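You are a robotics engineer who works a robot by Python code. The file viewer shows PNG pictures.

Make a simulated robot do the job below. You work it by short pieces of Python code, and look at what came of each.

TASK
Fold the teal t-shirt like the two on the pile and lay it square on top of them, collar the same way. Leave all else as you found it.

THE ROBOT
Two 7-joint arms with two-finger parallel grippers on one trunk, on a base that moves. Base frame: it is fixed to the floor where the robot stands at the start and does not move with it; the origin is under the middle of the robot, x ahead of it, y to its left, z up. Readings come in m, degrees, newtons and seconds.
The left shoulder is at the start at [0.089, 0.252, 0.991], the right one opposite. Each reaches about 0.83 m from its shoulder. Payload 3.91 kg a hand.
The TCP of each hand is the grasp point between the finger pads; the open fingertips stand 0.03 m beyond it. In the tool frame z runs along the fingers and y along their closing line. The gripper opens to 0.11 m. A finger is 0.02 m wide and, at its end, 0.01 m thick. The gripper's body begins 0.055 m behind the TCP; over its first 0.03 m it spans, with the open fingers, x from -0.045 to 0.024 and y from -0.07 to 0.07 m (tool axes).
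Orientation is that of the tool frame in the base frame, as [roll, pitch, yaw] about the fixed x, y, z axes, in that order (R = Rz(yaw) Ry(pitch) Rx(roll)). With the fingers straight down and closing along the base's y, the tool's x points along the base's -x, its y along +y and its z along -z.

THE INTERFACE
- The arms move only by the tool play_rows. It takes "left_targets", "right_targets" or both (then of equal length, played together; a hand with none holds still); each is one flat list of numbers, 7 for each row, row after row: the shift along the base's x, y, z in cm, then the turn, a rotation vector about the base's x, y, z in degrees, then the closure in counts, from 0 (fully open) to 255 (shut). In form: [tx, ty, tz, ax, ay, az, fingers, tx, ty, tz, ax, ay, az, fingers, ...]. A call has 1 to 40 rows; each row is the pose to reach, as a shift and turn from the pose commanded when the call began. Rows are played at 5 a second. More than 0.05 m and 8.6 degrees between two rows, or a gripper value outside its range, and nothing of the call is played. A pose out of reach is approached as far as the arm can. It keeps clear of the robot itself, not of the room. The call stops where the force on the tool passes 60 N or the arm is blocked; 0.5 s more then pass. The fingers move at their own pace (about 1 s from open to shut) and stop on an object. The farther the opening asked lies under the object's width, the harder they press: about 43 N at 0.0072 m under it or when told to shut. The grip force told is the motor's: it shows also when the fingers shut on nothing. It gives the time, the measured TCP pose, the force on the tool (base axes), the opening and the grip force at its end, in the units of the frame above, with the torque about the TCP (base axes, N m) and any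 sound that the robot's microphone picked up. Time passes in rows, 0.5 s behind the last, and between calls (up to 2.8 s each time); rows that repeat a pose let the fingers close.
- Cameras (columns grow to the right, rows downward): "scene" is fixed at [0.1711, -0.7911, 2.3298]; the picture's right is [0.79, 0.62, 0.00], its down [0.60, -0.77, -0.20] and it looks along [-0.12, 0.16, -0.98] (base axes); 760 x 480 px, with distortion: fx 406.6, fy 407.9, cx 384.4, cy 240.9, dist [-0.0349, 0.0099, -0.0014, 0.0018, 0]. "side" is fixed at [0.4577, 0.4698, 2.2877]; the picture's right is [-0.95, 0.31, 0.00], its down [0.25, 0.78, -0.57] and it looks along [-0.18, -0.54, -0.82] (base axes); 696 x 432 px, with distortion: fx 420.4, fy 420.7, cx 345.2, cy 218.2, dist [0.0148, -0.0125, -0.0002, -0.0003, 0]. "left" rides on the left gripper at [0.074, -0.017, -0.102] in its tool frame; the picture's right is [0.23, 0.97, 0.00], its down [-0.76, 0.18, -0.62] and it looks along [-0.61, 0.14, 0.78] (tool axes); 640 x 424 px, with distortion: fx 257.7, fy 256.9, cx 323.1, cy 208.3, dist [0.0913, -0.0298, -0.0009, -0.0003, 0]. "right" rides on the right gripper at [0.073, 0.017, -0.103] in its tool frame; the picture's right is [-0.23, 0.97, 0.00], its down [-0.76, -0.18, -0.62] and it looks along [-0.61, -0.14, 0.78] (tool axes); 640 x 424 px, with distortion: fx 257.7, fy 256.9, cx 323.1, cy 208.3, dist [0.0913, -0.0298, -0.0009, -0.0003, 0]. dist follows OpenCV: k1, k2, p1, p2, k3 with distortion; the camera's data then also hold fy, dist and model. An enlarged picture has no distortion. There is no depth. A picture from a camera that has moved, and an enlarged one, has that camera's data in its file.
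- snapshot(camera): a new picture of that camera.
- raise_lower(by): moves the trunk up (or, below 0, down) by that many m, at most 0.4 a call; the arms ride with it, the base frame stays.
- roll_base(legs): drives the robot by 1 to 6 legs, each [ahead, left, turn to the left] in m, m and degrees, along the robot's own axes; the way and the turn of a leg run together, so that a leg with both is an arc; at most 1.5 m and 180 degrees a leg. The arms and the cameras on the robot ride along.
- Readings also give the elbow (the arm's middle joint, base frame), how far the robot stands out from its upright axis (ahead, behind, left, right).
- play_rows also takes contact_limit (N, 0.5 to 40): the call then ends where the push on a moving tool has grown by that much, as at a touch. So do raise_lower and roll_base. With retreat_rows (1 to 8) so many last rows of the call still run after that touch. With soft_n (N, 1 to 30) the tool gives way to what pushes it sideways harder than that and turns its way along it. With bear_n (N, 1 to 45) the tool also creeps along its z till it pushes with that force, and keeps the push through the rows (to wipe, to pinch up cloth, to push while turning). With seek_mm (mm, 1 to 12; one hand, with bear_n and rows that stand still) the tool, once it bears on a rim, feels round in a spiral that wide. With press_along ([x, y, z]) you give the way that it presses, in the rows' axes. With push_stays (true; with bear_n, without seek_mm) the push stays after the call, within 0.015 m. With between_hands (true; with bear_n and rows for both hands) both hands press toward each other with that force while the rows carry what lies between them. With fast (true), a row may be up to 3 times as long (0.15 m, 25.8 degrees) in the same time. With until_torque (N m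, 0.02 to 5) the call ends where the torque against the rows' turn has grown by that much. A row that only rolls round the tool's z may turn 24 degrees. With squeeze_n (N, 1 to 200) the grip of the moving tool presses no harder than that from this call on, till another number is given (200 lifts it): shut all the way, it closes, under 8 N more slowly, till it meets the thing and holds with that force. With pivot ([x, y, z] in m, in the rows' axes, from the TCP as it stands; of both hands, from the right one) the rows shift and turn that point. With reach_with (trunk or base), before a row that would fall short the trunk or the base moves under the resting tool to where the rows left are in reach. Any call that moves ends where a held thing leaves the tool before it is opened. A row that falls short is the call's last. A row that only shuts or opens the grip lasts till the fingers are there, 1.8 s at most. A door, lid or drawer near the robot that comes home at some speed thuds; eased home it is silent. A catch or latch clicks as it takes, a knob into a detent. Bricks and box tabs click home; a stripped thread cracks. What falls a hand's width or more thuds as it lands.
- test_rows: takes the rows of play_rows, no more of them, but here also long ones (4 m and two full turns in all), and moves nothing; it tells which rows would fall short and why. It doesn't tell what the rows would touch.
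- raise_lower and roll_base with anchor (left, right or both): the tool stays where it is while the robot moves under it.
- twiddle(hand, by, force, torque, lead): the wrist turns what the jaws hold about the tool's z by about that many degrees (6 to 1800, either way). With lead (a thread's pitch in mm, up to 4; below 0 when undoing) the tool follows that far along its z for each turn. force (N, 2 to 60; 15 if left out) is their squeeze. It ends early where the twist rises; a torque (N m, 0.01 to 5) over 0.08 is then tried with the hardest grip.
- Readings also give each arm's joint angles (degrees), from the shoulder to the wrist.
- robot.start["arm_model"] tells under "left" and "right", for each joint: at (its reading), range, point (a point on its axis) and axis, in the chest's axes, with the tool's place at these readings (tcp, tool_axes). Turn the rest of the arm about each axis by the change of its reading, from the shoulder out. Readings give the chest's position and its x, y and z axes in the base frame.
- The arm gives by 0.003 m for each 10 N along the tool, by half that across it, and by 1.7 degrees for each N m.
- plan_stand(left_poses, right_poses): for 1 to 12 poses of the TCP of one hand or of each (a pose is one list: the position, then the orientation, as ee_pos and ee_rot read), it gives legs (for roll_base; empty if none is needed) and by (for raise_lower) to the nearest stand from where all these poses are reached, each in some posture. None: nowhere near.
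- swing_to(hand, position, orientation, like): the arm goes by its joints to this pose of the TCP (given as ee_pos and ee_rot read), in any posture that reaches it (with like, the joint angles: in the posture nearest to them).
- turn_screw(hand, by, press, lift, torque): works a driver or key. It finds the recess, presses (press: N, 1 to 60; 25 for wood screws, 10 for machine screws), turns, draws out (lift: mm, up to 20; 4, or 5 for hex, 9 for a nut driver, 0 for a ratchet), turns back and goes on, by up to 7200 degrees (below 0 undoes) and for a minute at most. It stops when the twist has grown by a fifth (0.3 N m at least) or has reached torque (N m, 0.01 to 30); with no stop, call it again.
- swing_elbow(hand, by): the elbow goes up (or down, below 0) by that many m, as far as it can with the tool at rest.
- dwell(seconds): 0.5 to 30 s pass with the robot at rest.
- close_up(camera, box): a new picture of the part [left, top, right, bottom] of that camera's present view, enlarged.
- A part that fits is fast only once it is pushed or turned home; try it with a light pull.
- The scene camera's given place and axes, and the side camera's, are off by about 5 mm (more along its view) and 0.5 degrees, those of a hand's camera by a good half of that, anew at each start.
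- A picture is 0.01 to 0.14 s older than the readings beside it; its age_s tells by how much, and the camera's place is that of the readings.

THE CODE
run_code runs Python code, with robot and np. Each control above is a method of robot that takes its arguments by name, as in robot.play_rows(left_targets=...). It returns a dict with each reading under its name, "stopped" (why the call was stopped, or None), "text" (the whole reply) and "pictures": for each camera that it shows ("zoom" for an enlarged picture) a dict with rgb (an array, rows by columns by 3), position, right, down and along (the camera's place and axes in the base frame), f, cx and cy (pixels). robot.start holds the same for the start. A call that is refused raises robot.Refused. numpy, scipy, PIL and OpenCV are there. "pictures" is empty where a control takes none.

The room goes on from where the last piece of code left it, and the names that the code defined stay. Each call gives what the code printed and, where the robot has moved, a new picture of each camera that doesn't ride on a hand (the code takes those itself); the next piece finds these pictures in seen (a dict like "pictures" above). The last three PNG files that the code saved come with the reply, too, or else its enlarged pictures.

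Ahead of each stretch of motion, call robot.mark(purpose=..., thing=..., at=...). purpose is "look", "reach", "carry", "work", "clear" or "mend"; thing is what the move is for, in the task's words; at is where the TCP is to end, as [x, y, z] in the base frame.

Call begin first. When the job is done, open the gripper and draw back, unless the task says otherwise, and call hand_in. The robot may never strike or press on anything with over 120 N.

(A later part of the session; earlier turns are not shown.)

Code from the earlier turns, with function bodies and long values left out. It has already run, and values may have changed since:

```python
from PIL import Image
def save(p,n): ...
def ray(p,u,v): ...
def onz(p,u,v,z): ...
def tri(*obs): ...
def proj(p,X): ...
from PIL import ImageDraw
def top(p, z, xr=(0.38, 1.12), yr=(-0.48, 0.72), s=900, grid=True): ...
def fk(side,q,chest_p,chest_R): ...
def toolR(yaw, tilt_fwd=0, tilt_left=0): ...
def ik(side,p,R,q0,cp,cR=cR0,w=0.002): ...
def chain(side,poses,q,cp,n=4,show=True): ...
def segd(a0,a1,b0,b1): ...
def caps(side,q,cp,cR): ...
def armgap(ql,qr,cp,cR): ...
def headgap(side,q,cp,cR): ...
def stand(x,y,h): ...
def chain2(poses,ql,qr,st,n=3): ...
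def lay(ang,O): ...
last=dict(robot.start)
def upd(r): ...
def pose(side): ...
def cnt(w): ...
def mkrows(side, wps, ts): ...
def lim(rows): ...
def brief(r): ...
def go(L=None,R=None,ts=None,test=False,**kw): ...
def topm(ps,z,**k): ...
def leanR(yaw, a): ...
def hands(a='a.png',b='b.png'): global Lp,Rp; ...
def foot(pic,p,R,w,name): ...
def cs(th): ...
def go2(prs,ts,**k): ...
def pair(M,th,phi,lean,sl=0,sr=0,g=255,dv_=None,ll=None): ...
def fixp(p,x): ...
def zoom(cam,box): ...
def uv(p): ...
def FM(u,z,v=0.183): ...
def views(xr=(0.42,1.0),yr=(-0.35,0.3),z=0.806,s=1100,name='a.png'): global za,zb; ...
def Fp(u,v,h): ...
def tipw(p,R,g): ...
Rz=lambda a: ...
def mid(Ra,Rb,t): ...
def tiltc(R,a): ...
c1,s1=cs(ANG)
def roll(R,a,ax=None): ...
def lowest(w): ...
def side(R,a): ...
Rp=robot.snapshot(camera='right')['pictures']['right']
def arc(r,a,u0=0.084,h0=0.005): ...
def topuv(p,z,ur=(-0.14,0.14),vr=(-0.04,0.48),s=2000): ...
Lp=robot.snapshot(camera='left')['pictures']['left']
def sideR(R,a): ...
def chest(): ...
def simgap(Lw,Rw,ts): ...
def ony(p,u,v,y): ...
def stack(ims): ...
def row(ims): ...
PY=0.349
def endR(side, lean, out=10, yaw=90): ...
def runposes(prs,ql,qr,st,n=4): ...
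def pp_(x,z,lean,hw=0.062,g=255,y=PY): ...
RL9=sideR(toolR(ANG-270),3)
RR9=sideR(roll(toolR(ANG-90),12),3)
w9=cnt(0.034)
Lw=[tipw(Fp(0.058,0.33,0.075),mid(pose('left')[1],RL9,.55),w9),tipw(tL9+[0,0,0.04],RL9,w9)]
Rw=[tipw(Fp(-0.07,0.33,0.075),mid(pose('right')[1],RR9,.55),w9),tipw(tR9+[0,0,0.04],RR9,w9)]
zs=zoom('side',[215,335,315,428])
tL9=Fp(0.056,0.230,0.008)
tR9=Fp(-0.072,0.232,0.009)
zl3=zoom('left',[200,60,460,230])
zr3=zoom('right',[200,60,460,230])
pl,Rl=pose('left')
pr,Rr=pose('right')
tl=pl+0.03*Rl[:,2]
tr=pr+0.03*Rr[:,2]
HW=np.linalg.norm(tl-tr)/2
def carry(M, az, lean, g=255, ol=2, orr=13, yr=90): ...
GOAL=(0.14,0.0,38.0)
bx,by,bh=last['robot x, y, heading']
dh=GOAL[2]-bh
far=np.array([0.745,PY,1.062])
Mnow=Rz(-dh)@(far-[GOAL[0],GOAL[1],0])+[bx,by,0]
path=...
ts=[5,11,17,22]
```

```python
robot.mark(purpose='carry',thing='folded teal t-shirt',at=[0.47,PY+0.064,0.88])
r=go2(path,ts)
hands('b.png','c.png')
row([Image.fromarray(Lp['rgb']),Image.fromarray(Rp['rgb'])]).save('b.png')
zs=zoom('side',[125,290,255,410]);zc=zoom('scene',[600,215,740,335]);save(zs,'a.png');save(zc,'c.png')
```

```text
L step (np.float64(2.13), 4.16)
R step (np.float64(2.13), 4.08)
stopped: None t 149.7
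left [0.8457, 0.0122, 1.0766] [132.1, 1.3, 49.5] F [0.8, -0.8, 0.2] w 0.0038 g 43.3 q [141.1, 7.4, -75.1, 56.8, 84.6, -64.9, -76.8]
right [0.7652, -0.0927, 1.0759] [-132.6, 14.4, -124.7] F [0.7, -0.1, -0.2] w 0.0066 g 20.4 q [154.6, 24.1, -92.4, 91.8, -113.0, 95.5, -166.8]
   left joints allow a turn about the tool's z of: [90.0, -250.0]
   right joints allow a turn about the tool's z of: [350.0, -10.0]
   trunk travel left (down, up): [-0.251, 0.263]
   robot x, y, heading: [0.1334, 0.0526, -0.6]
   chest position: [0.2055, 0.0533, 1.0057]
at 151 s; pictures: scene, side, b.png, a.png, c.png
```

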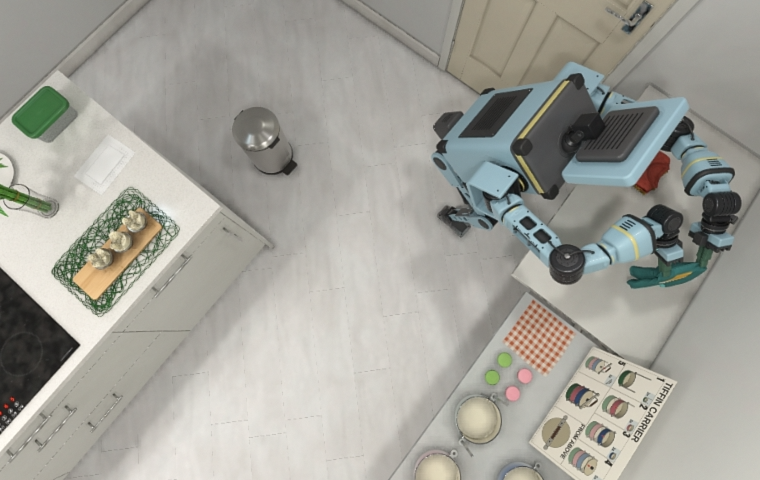

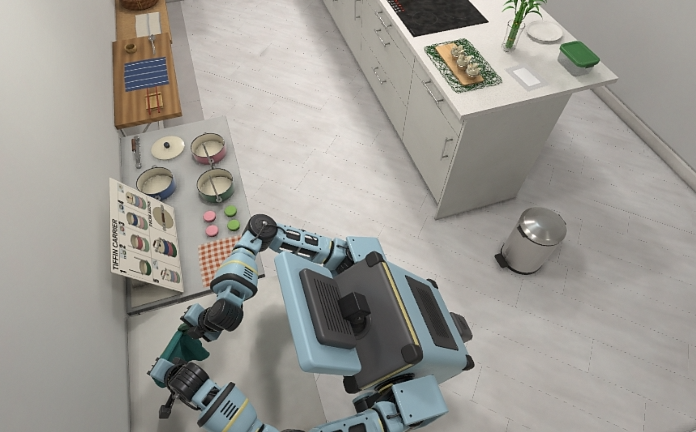

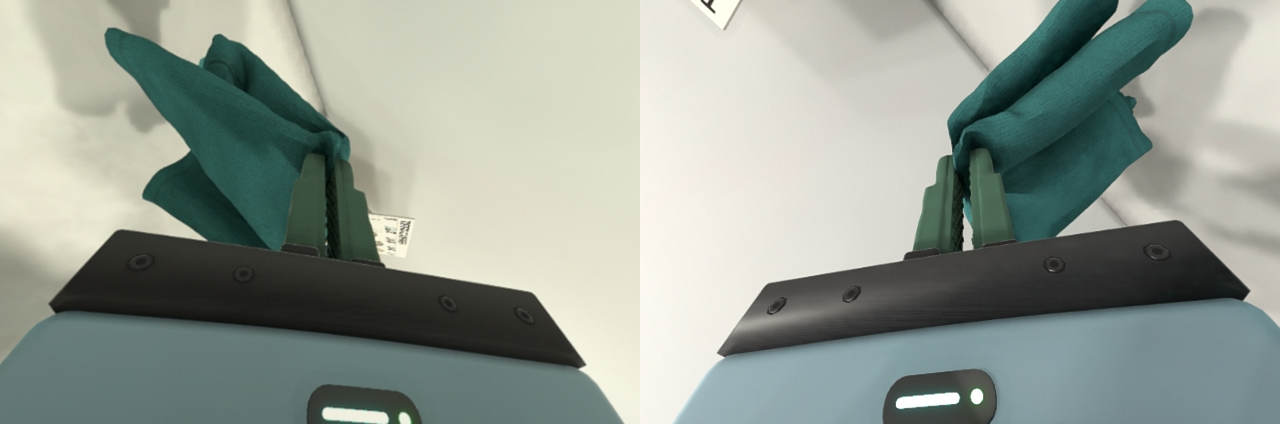

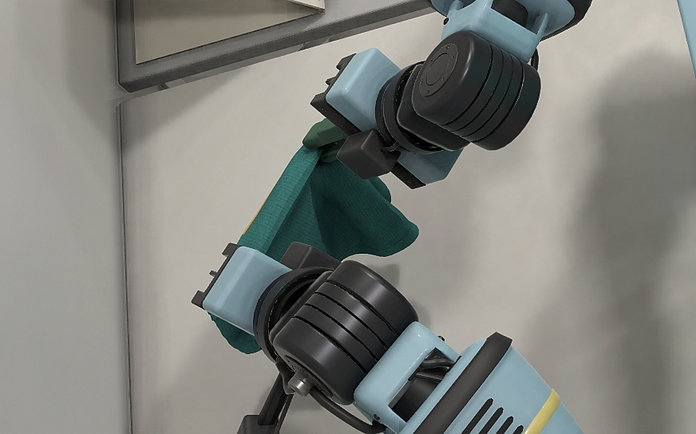

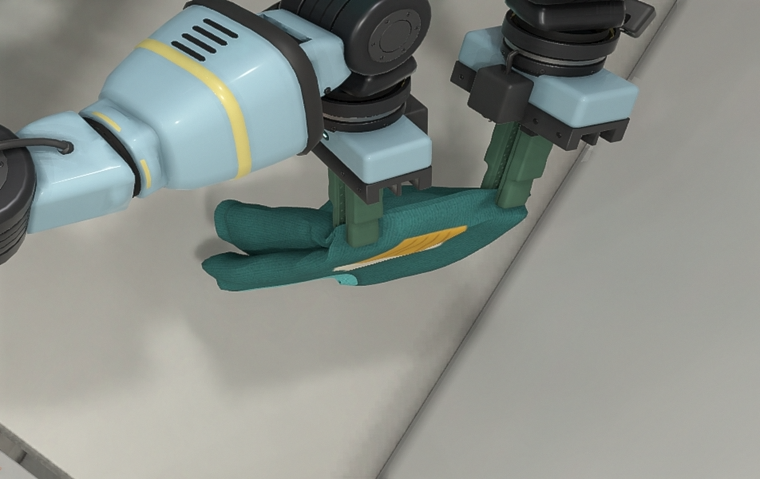

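```python
bx,by,bh=last['robot x, y, heading'];dh=GOAL[2]-bh
d=Rz(-(bh+dh/4))@np.array([GOAL[0]+0.01-bx,GOAL[1]-by,0])
r=upd(robot.roll_base(legs=[[float(d[0]),float(d[1]),dh]]));brief(r)
for s in('left','right'):
    p,R=pose(s);print(s,p+0.03*R[:,2],last[s+'_elbow'])
hands('b.png','c.png')
zc=zoom('scene',[620,110,760,240]);save(zc,'a.png')
```

```text
stopped: None t 153.7
left [0.7441, 0.4125, 1.0754] [132.1, 1.1, 87.6] F [-0.1, -0.9, -0.3] w 0.004 g 42.9 q [141.0, 7.4, -75.1, 56.6, 84.6, -64.9, -77.1]
right [0.7459, 0.2772, 1.0759] [-132.5, 14.5, -86.3] F [-0.1, 0.9, -0.5] w 0.0069 g 20.4 q [154.6, 24.2, -92.4, 92.0, -113.1, 95.3, -167.0]
   trunk travel left (down, up): [-0.252, 0.262]
   robot x, y, heading: [0.1558, 0.0029, 37.4]
   chest position: [0.2143, 0.0477, 1.004]
left [0.7663 0.4112 1.0553] [0.323, 0.466, 1.0843]
right [0.7676 0.2837 1.0563] [0.6653, -0.0635, 1.1406]
at 156 s; pictures: scene, side, b.png, c.png, a.png
```

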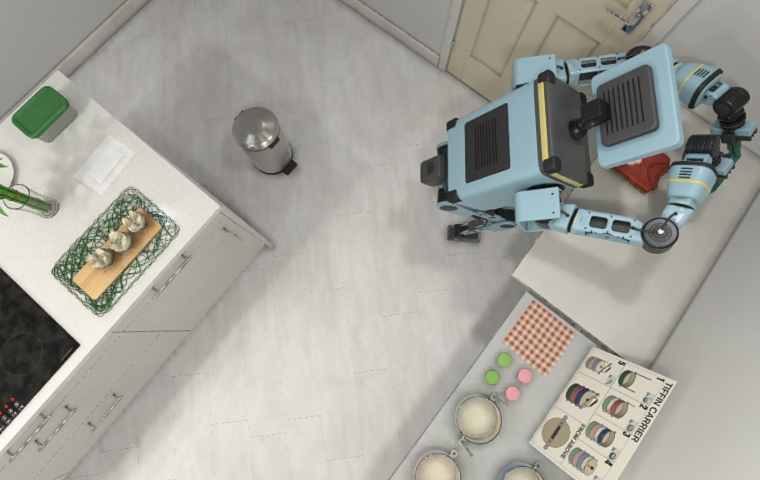

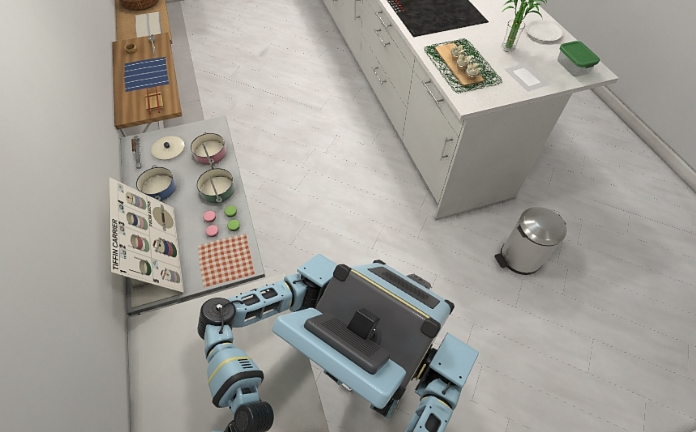

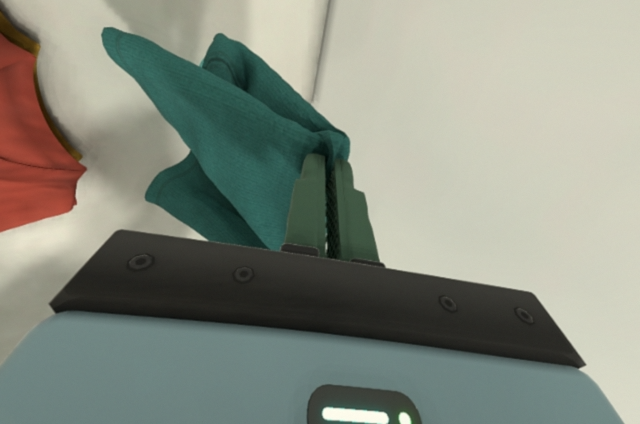

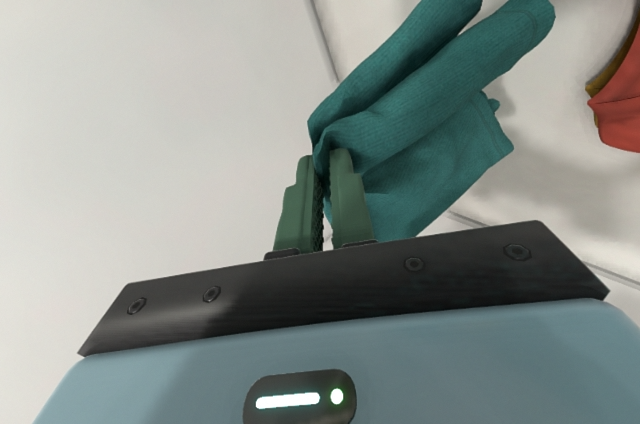

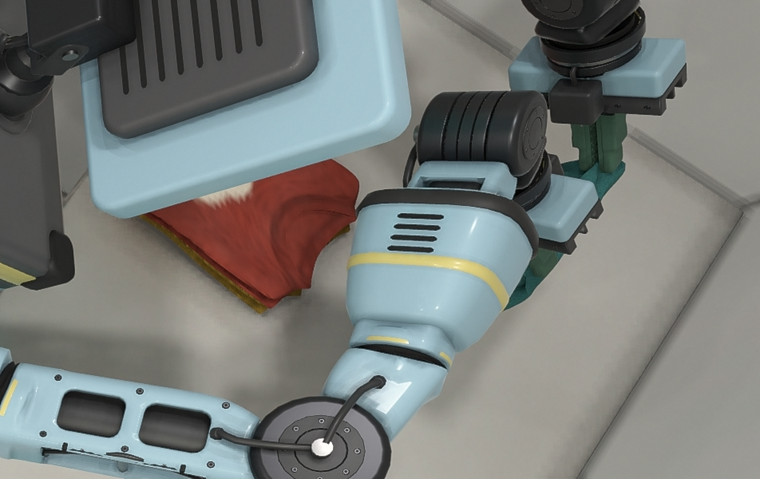

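```python
print('hem left',tri((Lp,104,30),(Rp,513,148)))
print('hem right',tri((Lp,145,198),(Rp,553,10)))
print('shoulder left',tri((Lp,218,35),(Rp,498,103)))
print('pile neck R',onz(Lp,87,168,0.83),'neck L',onz(Rp,588,101,0.828))
def lp(x,z,lean,g=255,y=PY,yr=90): return carry((x,y,z),0,lean,g,yr=yr)
down=[lp(0.765,1.012,48,yr=84),lp(0.69,1.0,48,yr=87),lp(0.61,0.955,47),lp(0.54,0.90,45),lp(0.492,0.858,44),lp(0.45,0.885,44)]
go2(down,[4,9,14,19,24,28],test=True)
```

```text
hem left (array([0.7281, 0.4252, 0.8715]), [0.0008, 0.0008])
hem right (array([0.7179, 0.2908, 0.8932]), [0.0012, 0.0012])
shoulder left (array([0.7928, 0.4169, 0.8424]), [0.0346, 0.0346])
pile neck R [0.6933 0.295  0.83  ] neck L [0.6925 0.3977 0.828 ]
L step (np.float64(1.97), 0.46)
R step (np.float64(1.95), 0.77)
right hand would fall short: row 26, 27, 28 (row 26: the arm would meet the robot's body; short by 0.008 m and 0.0 degrees; the last pose is in reach with the trunk moved by -0.05 m; with reach_with the robot looks for a place from which the rows are in reach)
at 157 s; pictures: scene, side
```

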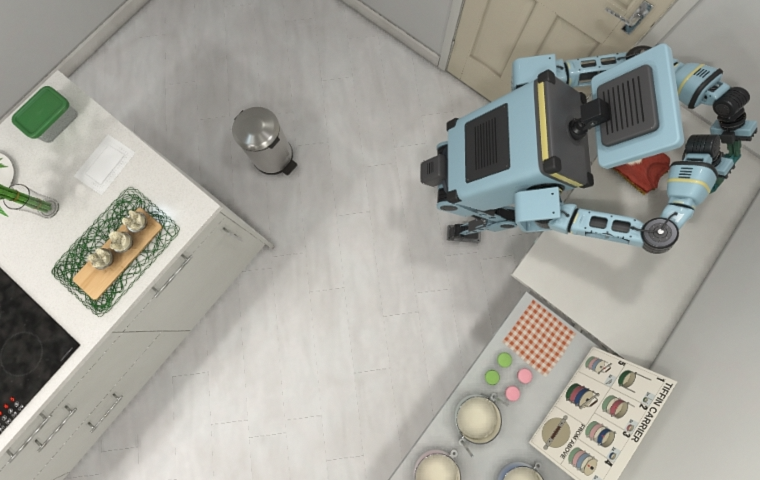

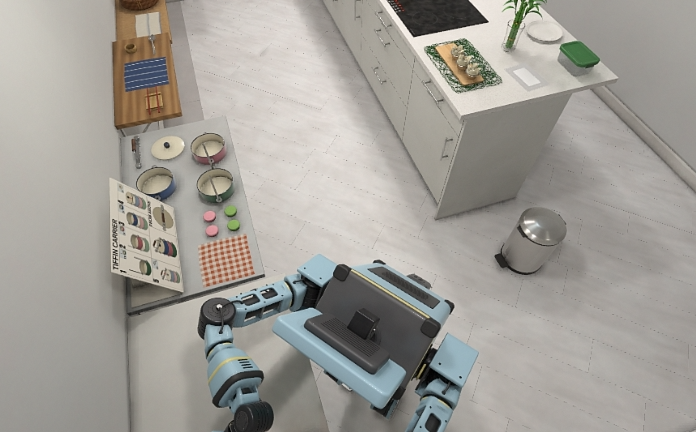

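```python
PY=0.348
down=[lp(0.762,1.018,48,y=PY,yr=83),lp(0.732,0.99,48,y=PY,yr=85),lp(0.675,0.983,48,y=PY,yr=88),lp(0.61,0.953,47,y=PY)]
robot.mark(purpose='carry',thing='folded teal t-shirt',at=lp(0.492,0.858,44)[0][0].tolist())
r=go2(down,[4,8,13,19])
hands('b.png','c.png')
zc=zoom('scene',[610,110,750,240]);save(zc,'a.png')
```

```text
L step (np.float64(1.56), 0.33)
R step (np.float64(1.56), 0.66)
stopped: None t 160.8
left [0.5874, 0.4135, 0.9736] [132.6, 1.6, 88.2] F [0.6, -0.6, -0.9] w 0.004 g 43.2 q [133.1, 37.6, -79.0, 108.6, 74.0, -62.5, -52.0]
right [0.5876, 0.2773, 0.972] [-132.1, 8.8, -80.3] F [0.5, -0.3, 0.4] w 0.0069 g 19.5 q [150.2, 13.9, -93.5, 114.1, -110.9, 105.4, -143.7]
   left joints allow a turn about the tool's z of: [120.0, -260.0]
   right joints allow a turn about the tool's z of: [320.0, -30.0]
   trunk travel left (down, up): [-0.252, 0.262]
   robot x, y, heading: [0.1559, 0.0029, 37.4]
   chest position: [0.215, 0.0477, 1.0023]
at 162 s; pictures: scene, side, b.png, c.png, a.png
```

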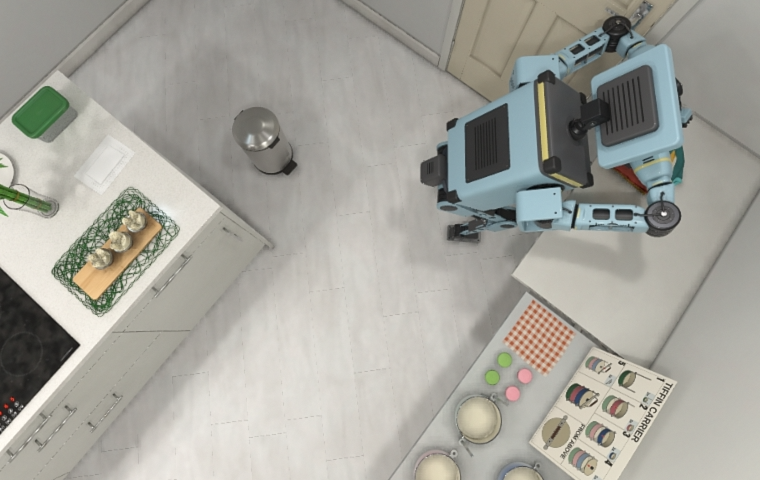

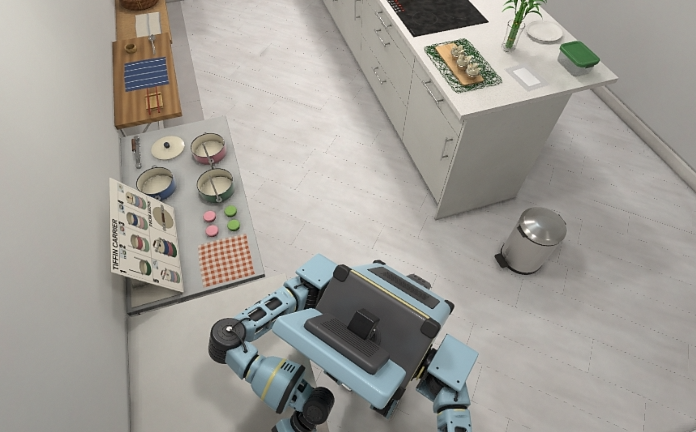

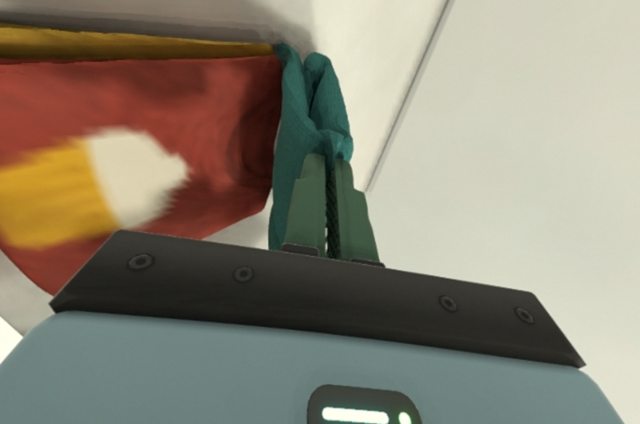

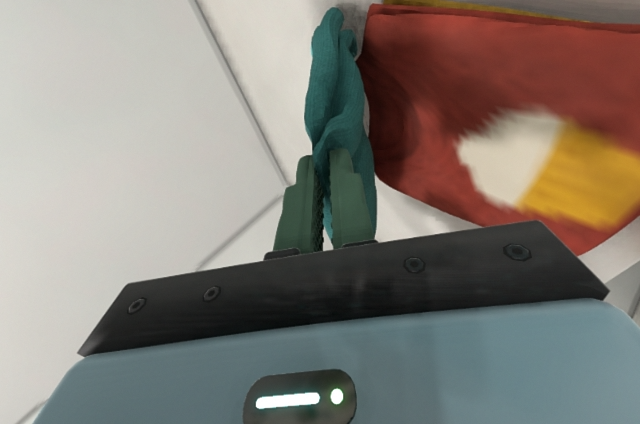

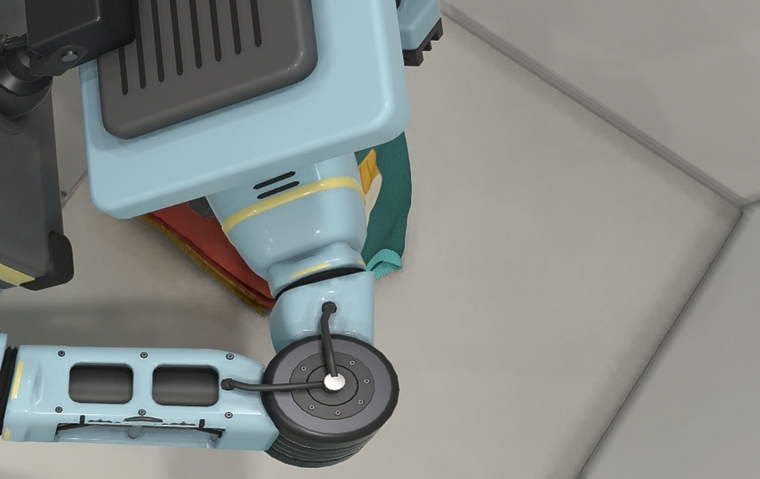

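```python
d2=[lp(0.552,0.915,46,y=PY),lp(0.505,0.875,44,y=PY)]
r=go2(d2,[6,12]);print(last['left_elbow'])
hands('b.png','c.png')
zc=zoom('scene',[600,120,710,220]);save(zc,'a.png')
```

```text
L step (np.float64(1.5), 0.44)
R step (np.float64(1.48), 0.45)
stopped: None t 168.3
left [0.4856, 0.4116, 0.8965] [136.4, 1.2, 88.9] F [0.1, -0.8, 0.8] w 0.004 g 43.0 q [126.2, 53.0, -82.0, 130.3, 66.7, -62.4, -44.8]
right [0.4842, 0.2783, 0.896] [-135.1, 9.2, -81.1] F [1.0, 0.7, -0.4] w 0.0069 g 20.3 q [150.2, -1.6, -99.9, 118.0, -104.5, 103.2, -121.3]
   left joints allow a turn about the tool's z of: [130.0, -250.0]
   right joints allow a turn about the tool's z of: [290.0, -50.0]
   trunk travel left (down, up): [-0.252, 0.262]
   robot x, y, heading: [0.1559, 0.0029, 37.4]
   chest position: [0.2144, 0.0482, 1.0051]
[0.104, 0.5927, 0.9977]
at 170 s; pictures: scene, side, b.png, c.png, a.png
```

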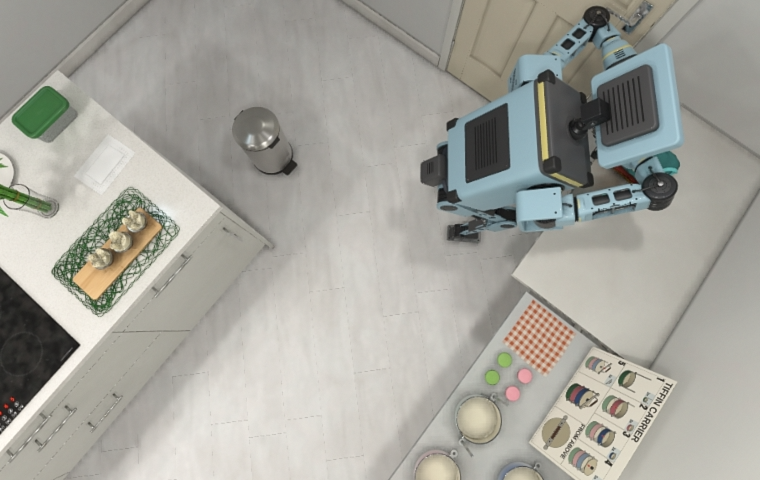

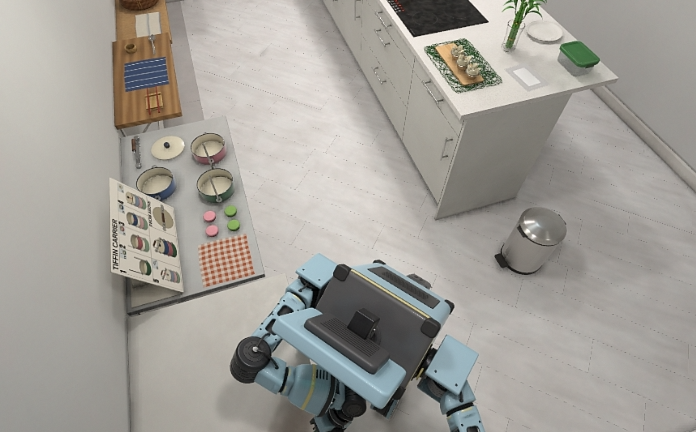

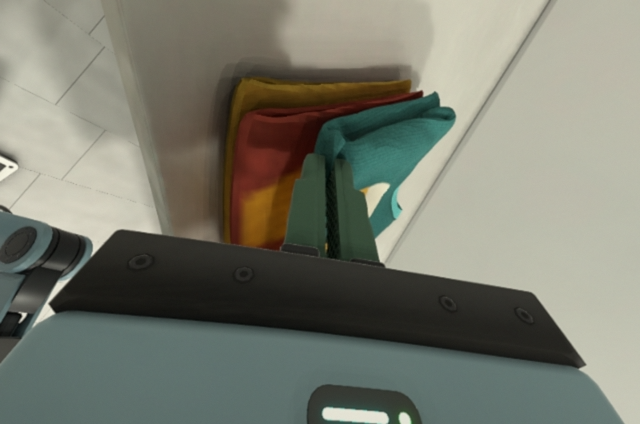

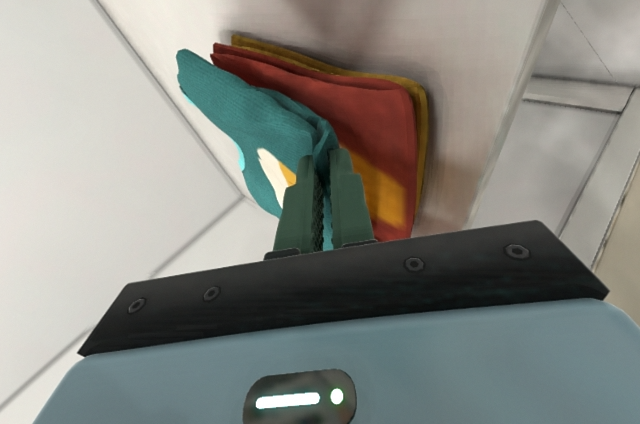

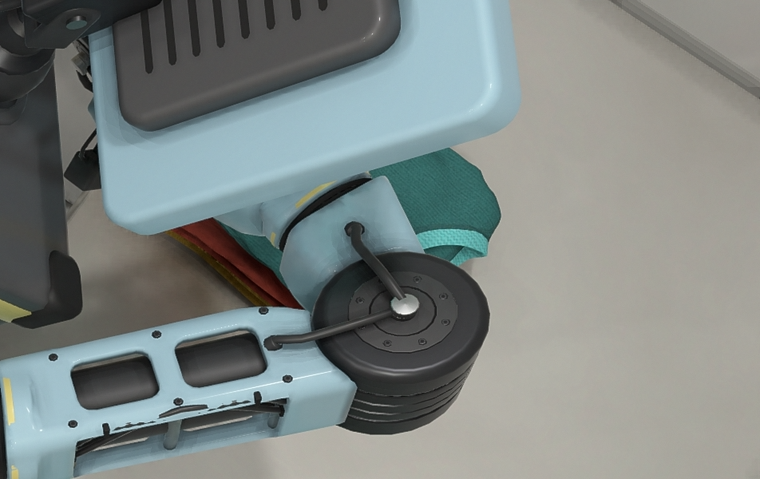

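```python
zl=zoom('left',[300,60,480,250]);zr_=zoom('right',[150,20,350,220]);save(zl,'a.png');save(zr_,'b.png')
print('neck L',tri((zc,487,255),(Rp,241,170)))
print('shoulder L',tri((zc,499,210),(Lp,455,113)))
for z in(0.84,0.85,0.86): print(z,'neckL',onz(zc,487,255,z),'hemL',onz(Lp,437,93,z),'shR',onz(Rp,180,50,z),'neckR',onz(Lp,401,212,z))
print('red corners',onz(Lp,422,91,0.825),onz(Rp,213,57,0.836),onz(Lp,243,113,0.836),onz(Rp,410,90,0.834))
```

```text
neck L (array([0.7166, 0.3972, 0.8503]), [0.0069, 0.0069])
shoulder L (array([0.7017, 0.4192, 0.8644]), [0.0007, 0.0007])
0.84 neckL [0.7222 0.3975 0.84  ] hemL [0.6964 0.4306 0.84  ] shR [0.7083 0.2579 0.84  ] neckR [0.7972 0.219  0.84  ]
0.85 neckL [0.7185 0.3895 0.85  ] hemL [0.6713 0.4354 0.85  ] shR [0.6798 0.2509 0.85  ] neckR [0.7634 0.242  0.85  ]
0.86 neckL [0.7148 0.3816 0.86  ] hemL [0.6462 0.4403 0.86  ] shR [0.6513 0.2438 0.86  ] neckR [0.7297 0.2649 0.86  ]
red corners [0.6941 0.4273 0.825 ] [0.6579 0.2598 0.836 ] [0.4764 0.4283 0.836 ] [0.475  0.2565 0.834 ]
at 174 s; pictures: a.png, b.png
```

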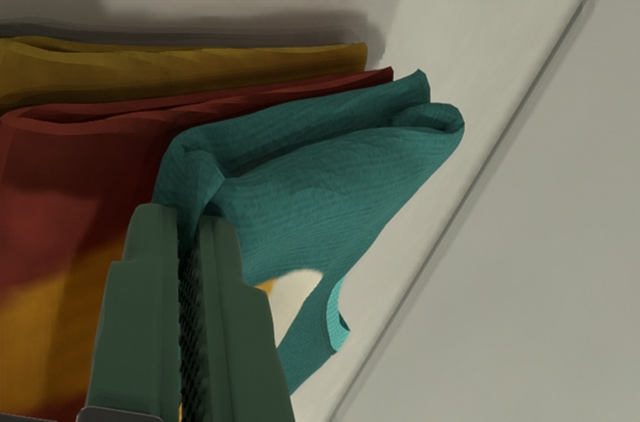

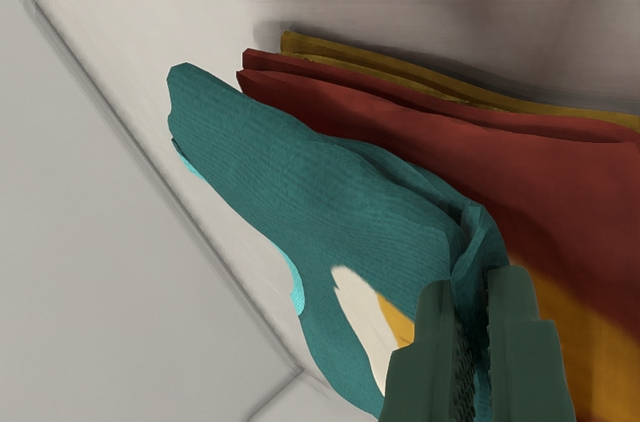

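```python
def lp2(x,z,lean,g=255,orr=13,dy=0): 
    a,b=carry((x,PY,z),0,lean,g,orr=orr)
    return (a[0]+[0,dy,0],a[1],a[2]),(b[0]-[0,dy,0],b[1],b[2])
wo=cnt(0.02)
fin=[lp2(0.486,0.852,43)]
rel=[lp2(0.484,0.853,42,wo),lp2(0.455,0.856,34,wo,orr=17),lp2(0.445,0.90,26,wo,orr=18)]
go2(fin+rel,[5,8,13,17],test=True)
runposes(fin+rel,last['left_joint angles'],last['right_joint angles'],chest())
```

```text
L step (np.float64(1.58), 2.64)
R step (np.float64(1.58), 2.66)
every row is in reach
 l q[117, 56, -76, 134, 64, -64, -46] e0.000/0 elb[0.08, 0.59, 0.97] hd0.17| r q[152, -5, -103, 118, -103, 99, -116] e0.000/0 elb[0.58, 0.09, 1.13] hd0.06| gap 0.067
 l q[116, 55, -74, 133, 65, -66, -47] e0.000/0 elb[0.09, 0.59, 0.96] hd0.17| r q[152, -5, -103, 118, -102, 98, -117] e0.000/0 elb[0.58, 0.08, 1.13] hd0.06| gap 0.067
 l q[120, 56, -74, 134, 75, -73, -49] e0.000/0 elb[0.08, 0.59, 0.98] hd0.17| r q[150, -3, -98, 121, -102, 95, -115] e0.000/0 elb[0.6, 0.08, 1.12] hd0.07| gap 0.074
 l q[131, 52, -74, 128, 89, -82, -51] e0.000/0 elb[0.1, 0.59, 1.02] hd0.14| r q[150, 2, -89, 120, -96, 95, -120] e0.000/0 elb[0.61, 0.05, 1.13] hd0.04| gap 0.076
at 177 s; pictures: scene, side
```

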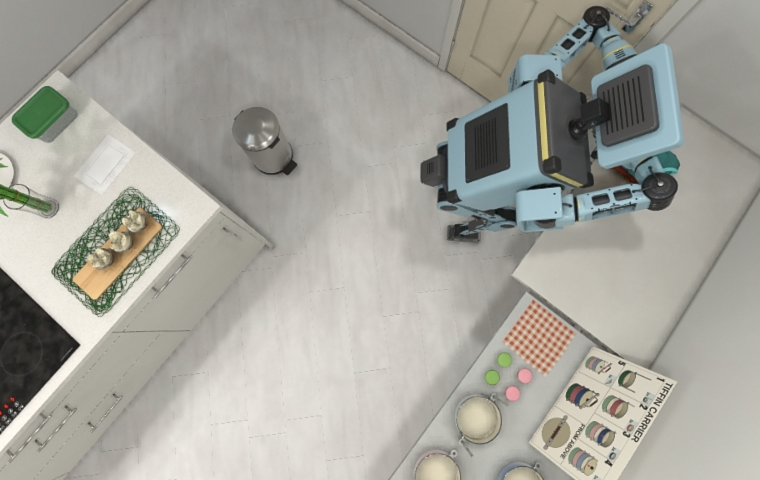

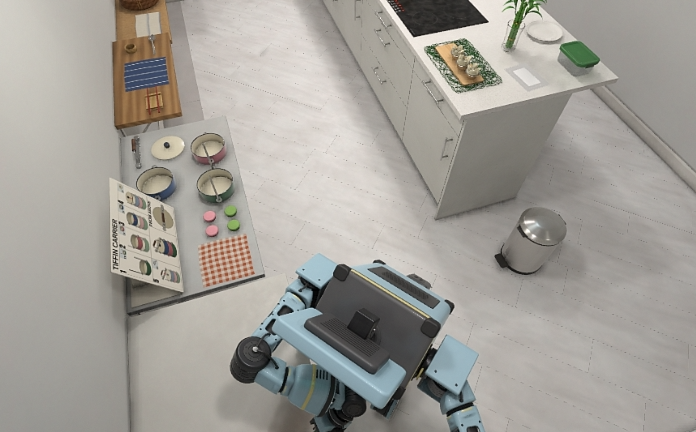

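```python
r=go2(fin,[5]);print(last['left_elbow'])
hands('b.png','c.png')
zc=zoom('scene',[600,120,710,220]);save(zc,'a.png')
```

```text
L step (np.float64(0.89), 0.21)
R step (np.float64(0.86), 0.35)
stopped: None t 181.9
left [0.4643, 0.4135, 0.876] [136.8, 1.6, 88.7] F [1.1, -1.0, 1.8] w 0.004 g 42.9 q [123.4, 56.9, -82.7, 133.8, 64.4, -60.7, -44.7]
right [0.4677, 0.276, 0.8745] [-136.2, 9.7, -81.0] F [1.6, 0.5, 2.5] w 0.0069 g 20.3 q [148.1, -4.1, -100.9, 118.8, -105.5, 102.8, -117.4]
   left joints allow a turn about the tool's z of: [130.0, -250.0]
   right joints allow a turn about the tool's z of: [290.0, -50.0]
   trunk travel left (down, up): [-0.252, 0.262]
   robot x, y, heading: [0.1559, 0.0029, 37.4]
   chest position: [0.2144, 0.0481, 1.0052]
[0.0781, 0.5926, 0.9877]
at 183 s; pictures: scene, side, b.png, c.png, a.png
```

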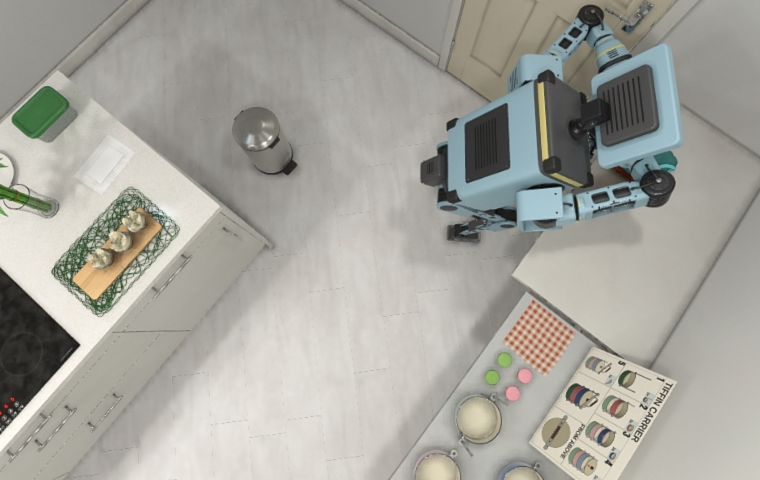

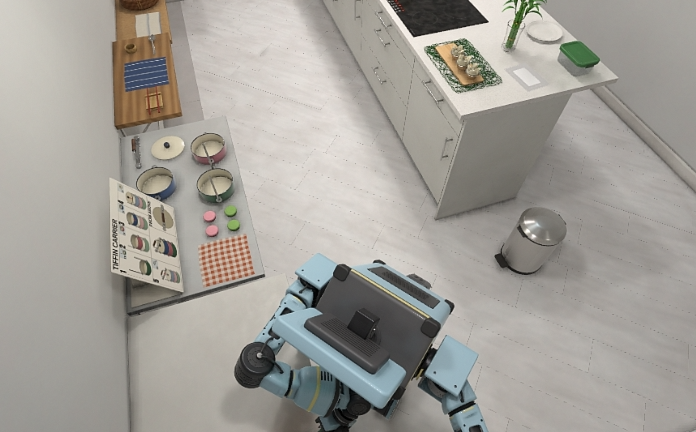

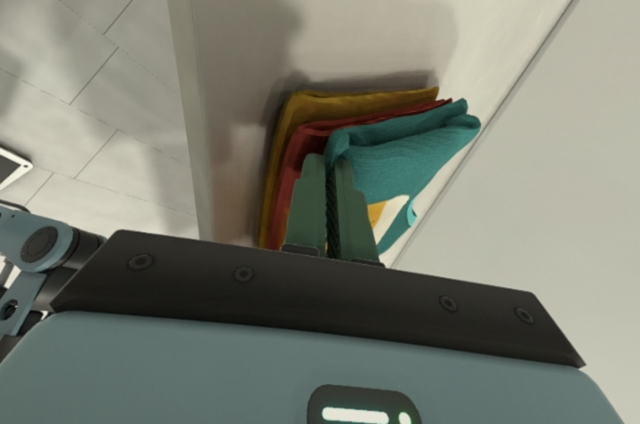

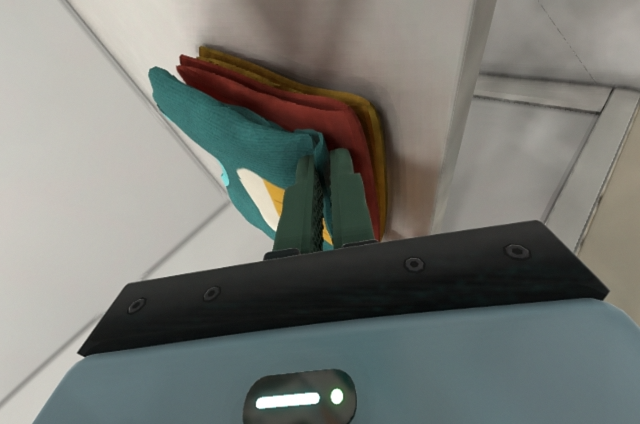

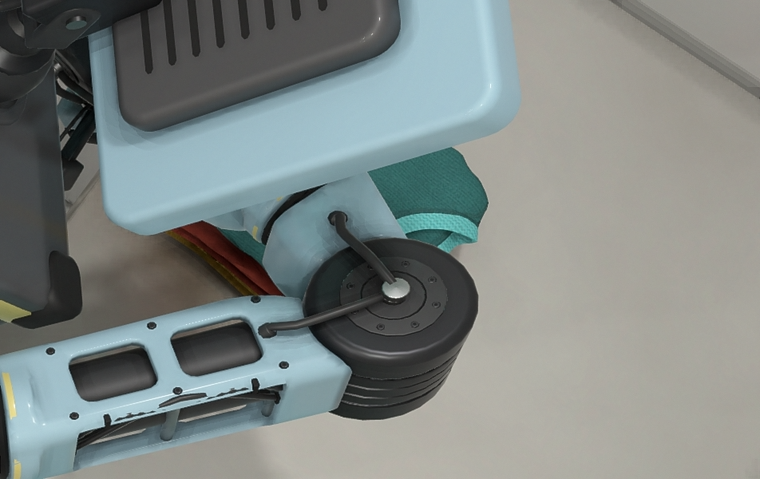

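```python
print(onz(zc,478,242,0.85),onz(zc,488,200,0.862))
pre=[lp2(0.479,0.858,41,orr=14)]
rel=[lp2(0.478,0.864,40,wo,orr=14),lp2(0.45,0.866,33,wo,orr=18),lp2(0.442,0.91,25,wo,orr=19)]
go2(pre+rel,[3,6,11,15],test=True)
```

```text
[0.707  0.3948 0.85  ] [0.6907 0.4222 0.862 ]
L step (np.float64(1.58), 2.65)
R step (np.float64(1.57), 2.67)
right hand would fall short: row 10, 11, 12 (row 10: the arm would meet the robot's body; short by 0.006 m and 2.0 degrees; another posture of the arm reaches the last pose; with reach_with the robot looks for a place from which the rows are in reach)
at 186 s; pictures: scene, side
```

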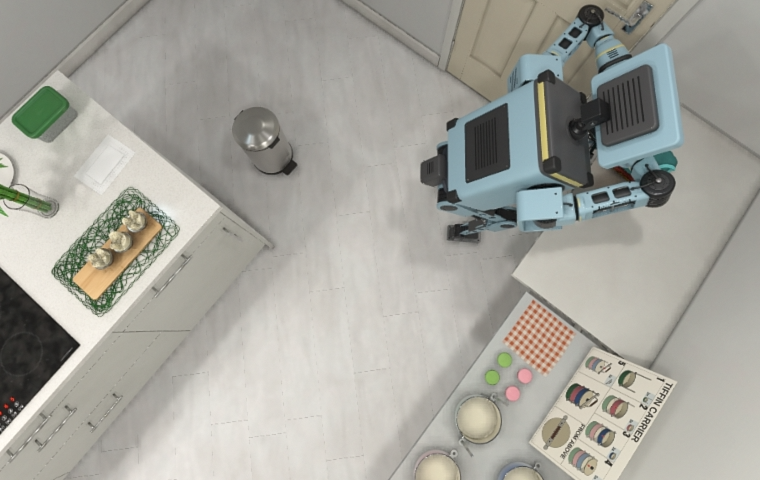

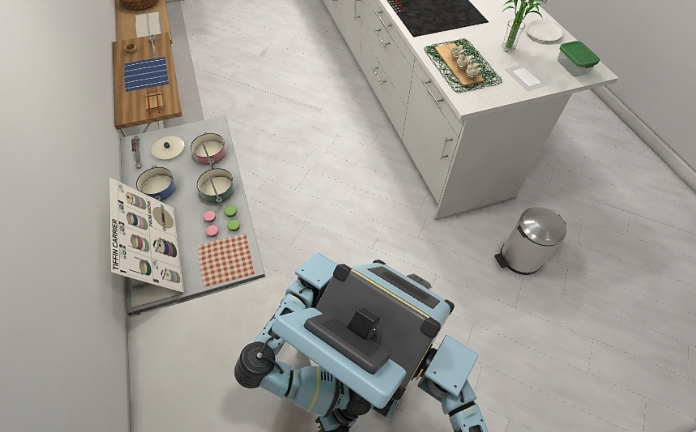

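```python
pre=[lp2(0.481,0.858,41,orr=14)]
rel=[lp2(0.480,0.864,39,wo,orr=15),lp2(0.455,0.871,30,wo,orr=20),lp2(0.447,0.915,22,wo,orr=20)]
a={'left_targets':mkrows('left',[p[0] for p in pre+rel],[3,6,11,15]).ravel().tolist(),'right_targets':mkrows('right',[p[1] for p in pre+rel],[3,6,11,15]).ravel().tolist()}
t=robot.test_rows(**a)['text'];print(t)
if 'every row' in t:
    robot.mark(purpose='clear',thing='folded teal t-shirt',at=rel[-1][0][0].tolist())
    r=go2(pre+rel,[3,6,11,15]);print(last['left_elbow'])
    hands('b.png','c.png')
    zc=zoom('scene',[600,120,710,220]);save(zc,'a.png')
```

```text
every row is in reach
L step (np.float64(1.56), 2.63)
R step (np.float64(1.56), 2.63)
stopped: None t 189.7
left [0.437, 0.4114, 0.9415] [158.1, 1.8, 89.2] F [0.7, -0.2, 0.6] w 0.02 g 0.1 q [137.8, 49.7, -79.2, 124.1, 95.3, -83.4, -51.4]
right [0.4349, 0.2743, 0.9401] [-156.8, 18.2, -82.0] F [0.4, -0.2, 0.2] w 0.0195 g 0.0 q [147.3, 5.5, -84.0, 120.3, -95.5, 95.2, -122.2]
   left joints allow a turn about the tool's z of: [120.0, -220.0]
   right joints allow a turn about the tool's z of: [290.0, -50.0]
   trunk travel left (down, up): [-0.252, 0.262]
   robot x, y, heading: [0.1559, 0.0029, 37.4]
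   chest position: [0.2141, 0.0482, 1.0038]
[0.1156, 0.5839, 1.0468]
at 190 s; pictures: scene, side, b.png, c.png, a.png
```

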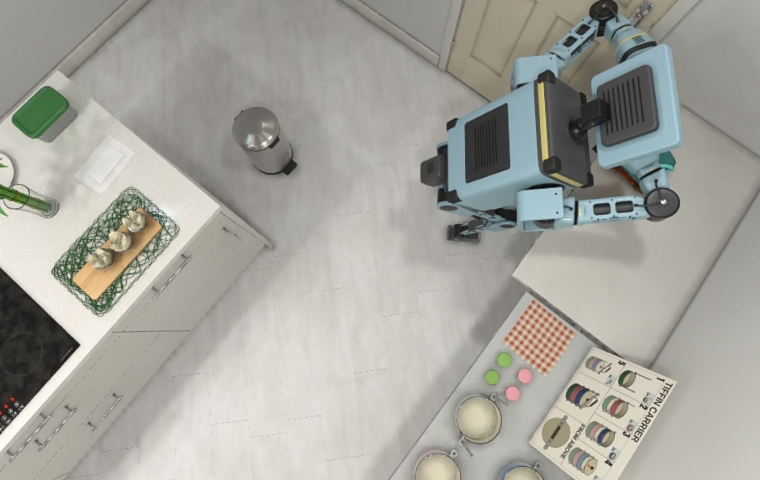

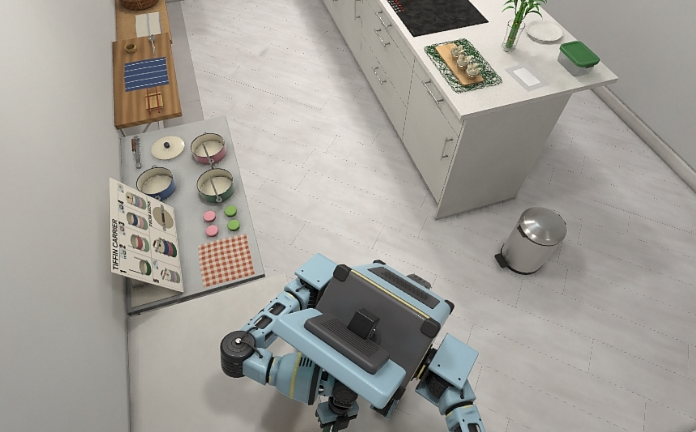

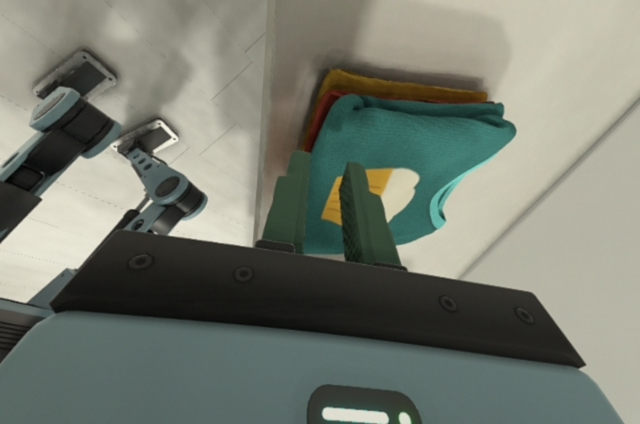

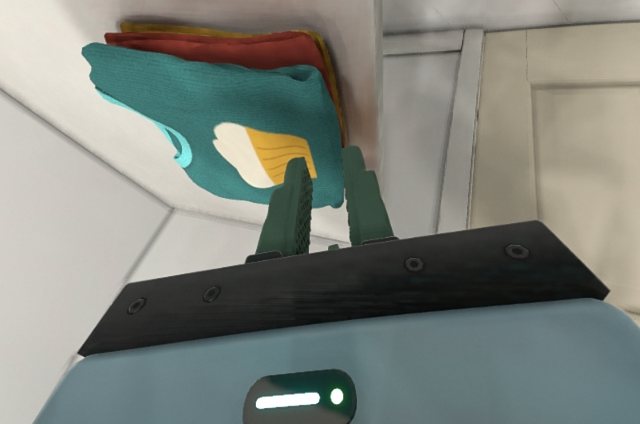

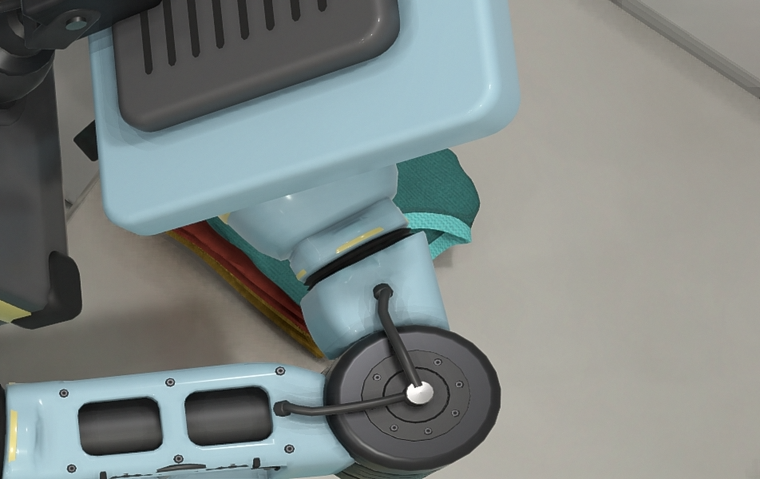

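```python
zl=zoom('left',[280,50,540,270]);zr_=zoom('right',[65,10,365,220]);save(zl,'a.png');save(zr_,'b.png')
def outline(im,xr,yr,s):
    d=ImageDraw.Draw(im)
    P=[(0.472,0.258),(0.675,0.258),(0.693,0.30),(0.68,0.35),(0.693,0.40),(0.675,0.44),(0.472,0.432),(0.472,0.258)]
    d.line([((yr[1]-y)*s,(xr[1]-x)*s) for x,y in P],fill=(255,0,255),width=1);return im
xr=(0.43,0.75);yr=(0.21,0.49)
row([outline(top(p,0.866,xr,yr,1700),xr,yr,1700) for p in(Lp,Rp,zc)]).save('c.png')
```

```text
at 190 s; pictures: a.png, b.png, c.png
```

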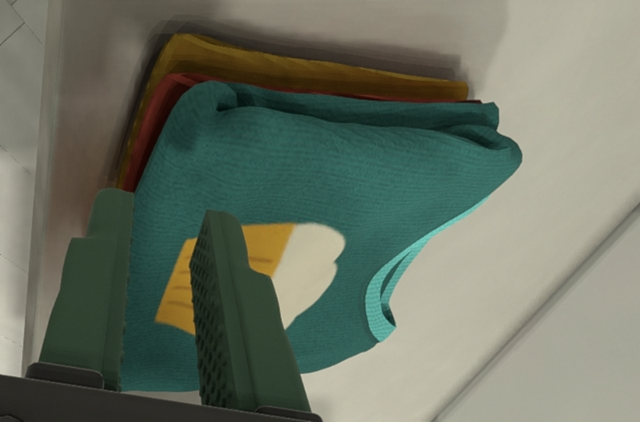

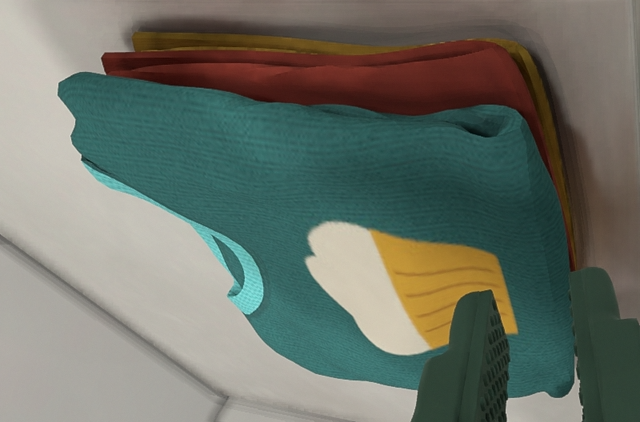

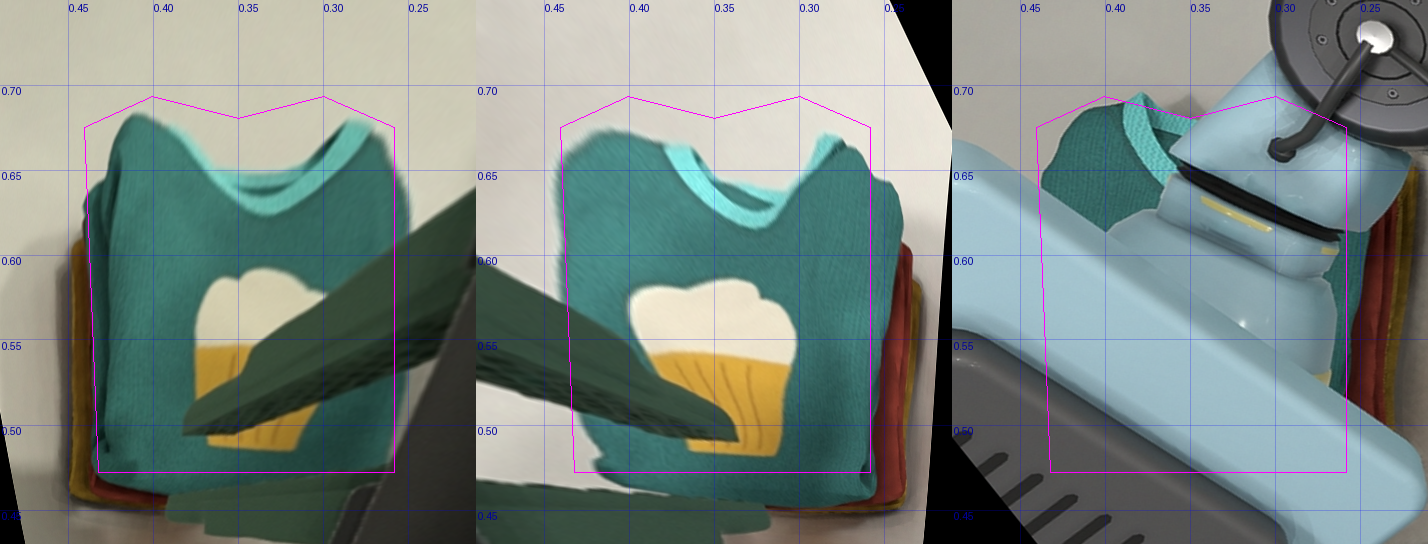

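```python
print('cup bl',tri((zl,186,239),(zr_,517,333)))
print('cup br',tri((zl,155,320),(zr_,497,255)))
print('cup tl',tri((zl,295,224),(zr_,428,348)))
print('neck L',tri((zr_,228,294),(zc,471,241)))
print('neck R',tri((zl,394,327),(zr_,82,160)))
print('shoulder L',tri((zl,521,155),(zc,479,198)))
print('neckline',tri((zl,366,298),(zr_,225,237)))
print('fold L',tri((zl,205,84),(zr_,560,395)))
```

```text
cup bl (array([0.4878, 0.3676, 0.865 ]), [0.0014, 0.0014])
cup br (array([0.4845, 0.3173, 0.8645]), [0.0019, 0.0019])
cup tl (array([0.5379, 0.38  , 0.8726]), [0.0014, 0.0014])
neck L (array([0.704 , 0.3936, 0.8451]), [0.0018, 0.0018])
neck R (array([0.6849, 0.2809, 0.86  ]), [0.0023, 0.0023])
shoulder L (array([0.6827, 0.4164, 0.8645]), [0.0006, 0.0006])
neckline (array([0.6282, 0.3189, 0.8649]), [0.0022, 0.0022])
fold L (array([0.4793, 0.4326, 0.8588]), [0.0014, 0.0014])
at 190 s; pictures: none, as the robot has not moved
```

```python
Lw=[tipw((0.46,0.40,0.98),endR('left',22,2),100),tipw((0.48,0.37,1.04),endR('left',24,2),0)]
Rw=[tipw((0.48,0.20,0.945),endR('right',18,18,80),100),tipw((0.55,0.08,0.97),endR('right',15,12,60),0)]
go(Lw,Rw,[5,11],test=True)
runposes(list(zip(Lw,Rw)),last['left_joint angles'],last['right_joint angles'],chest())
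```

```text
L step (np.float64(1.79), 0.48)
R step (np.float64(3.07), 4.86)
right hand would fall short: row 5, 6, 7, 8, 9, 10, 11 (row 5: the arm would meet the robot's body; short by 0.012 m and 2.0 degrees; another posture of the arm reaches the last pose; with reach_with the robot looks for a place from which the rows are in reach)
 l q[142, 44, -73, 116, 101, -91, -52] e0.000/0 elb[0.14, 0.58, 1.07] hd0.10| r q[150, 22, -78, 132, -84, 96, -114] e0.000/0 elb[0.67, -0.04, 1.13] hd0.00| gap 0.144
 l q[147, 36, -70, 109, 104, -94, -49] e0.000/0 elb[0.18, 0.56, 1.11] hd0.05| r q[152, 48, -71, 139, -69, 101, -110] e0.000/0 elb[0.69, -0.19, 1.11] hd0.01| gap 0.218
at 190 s; pictures: scene, side
```

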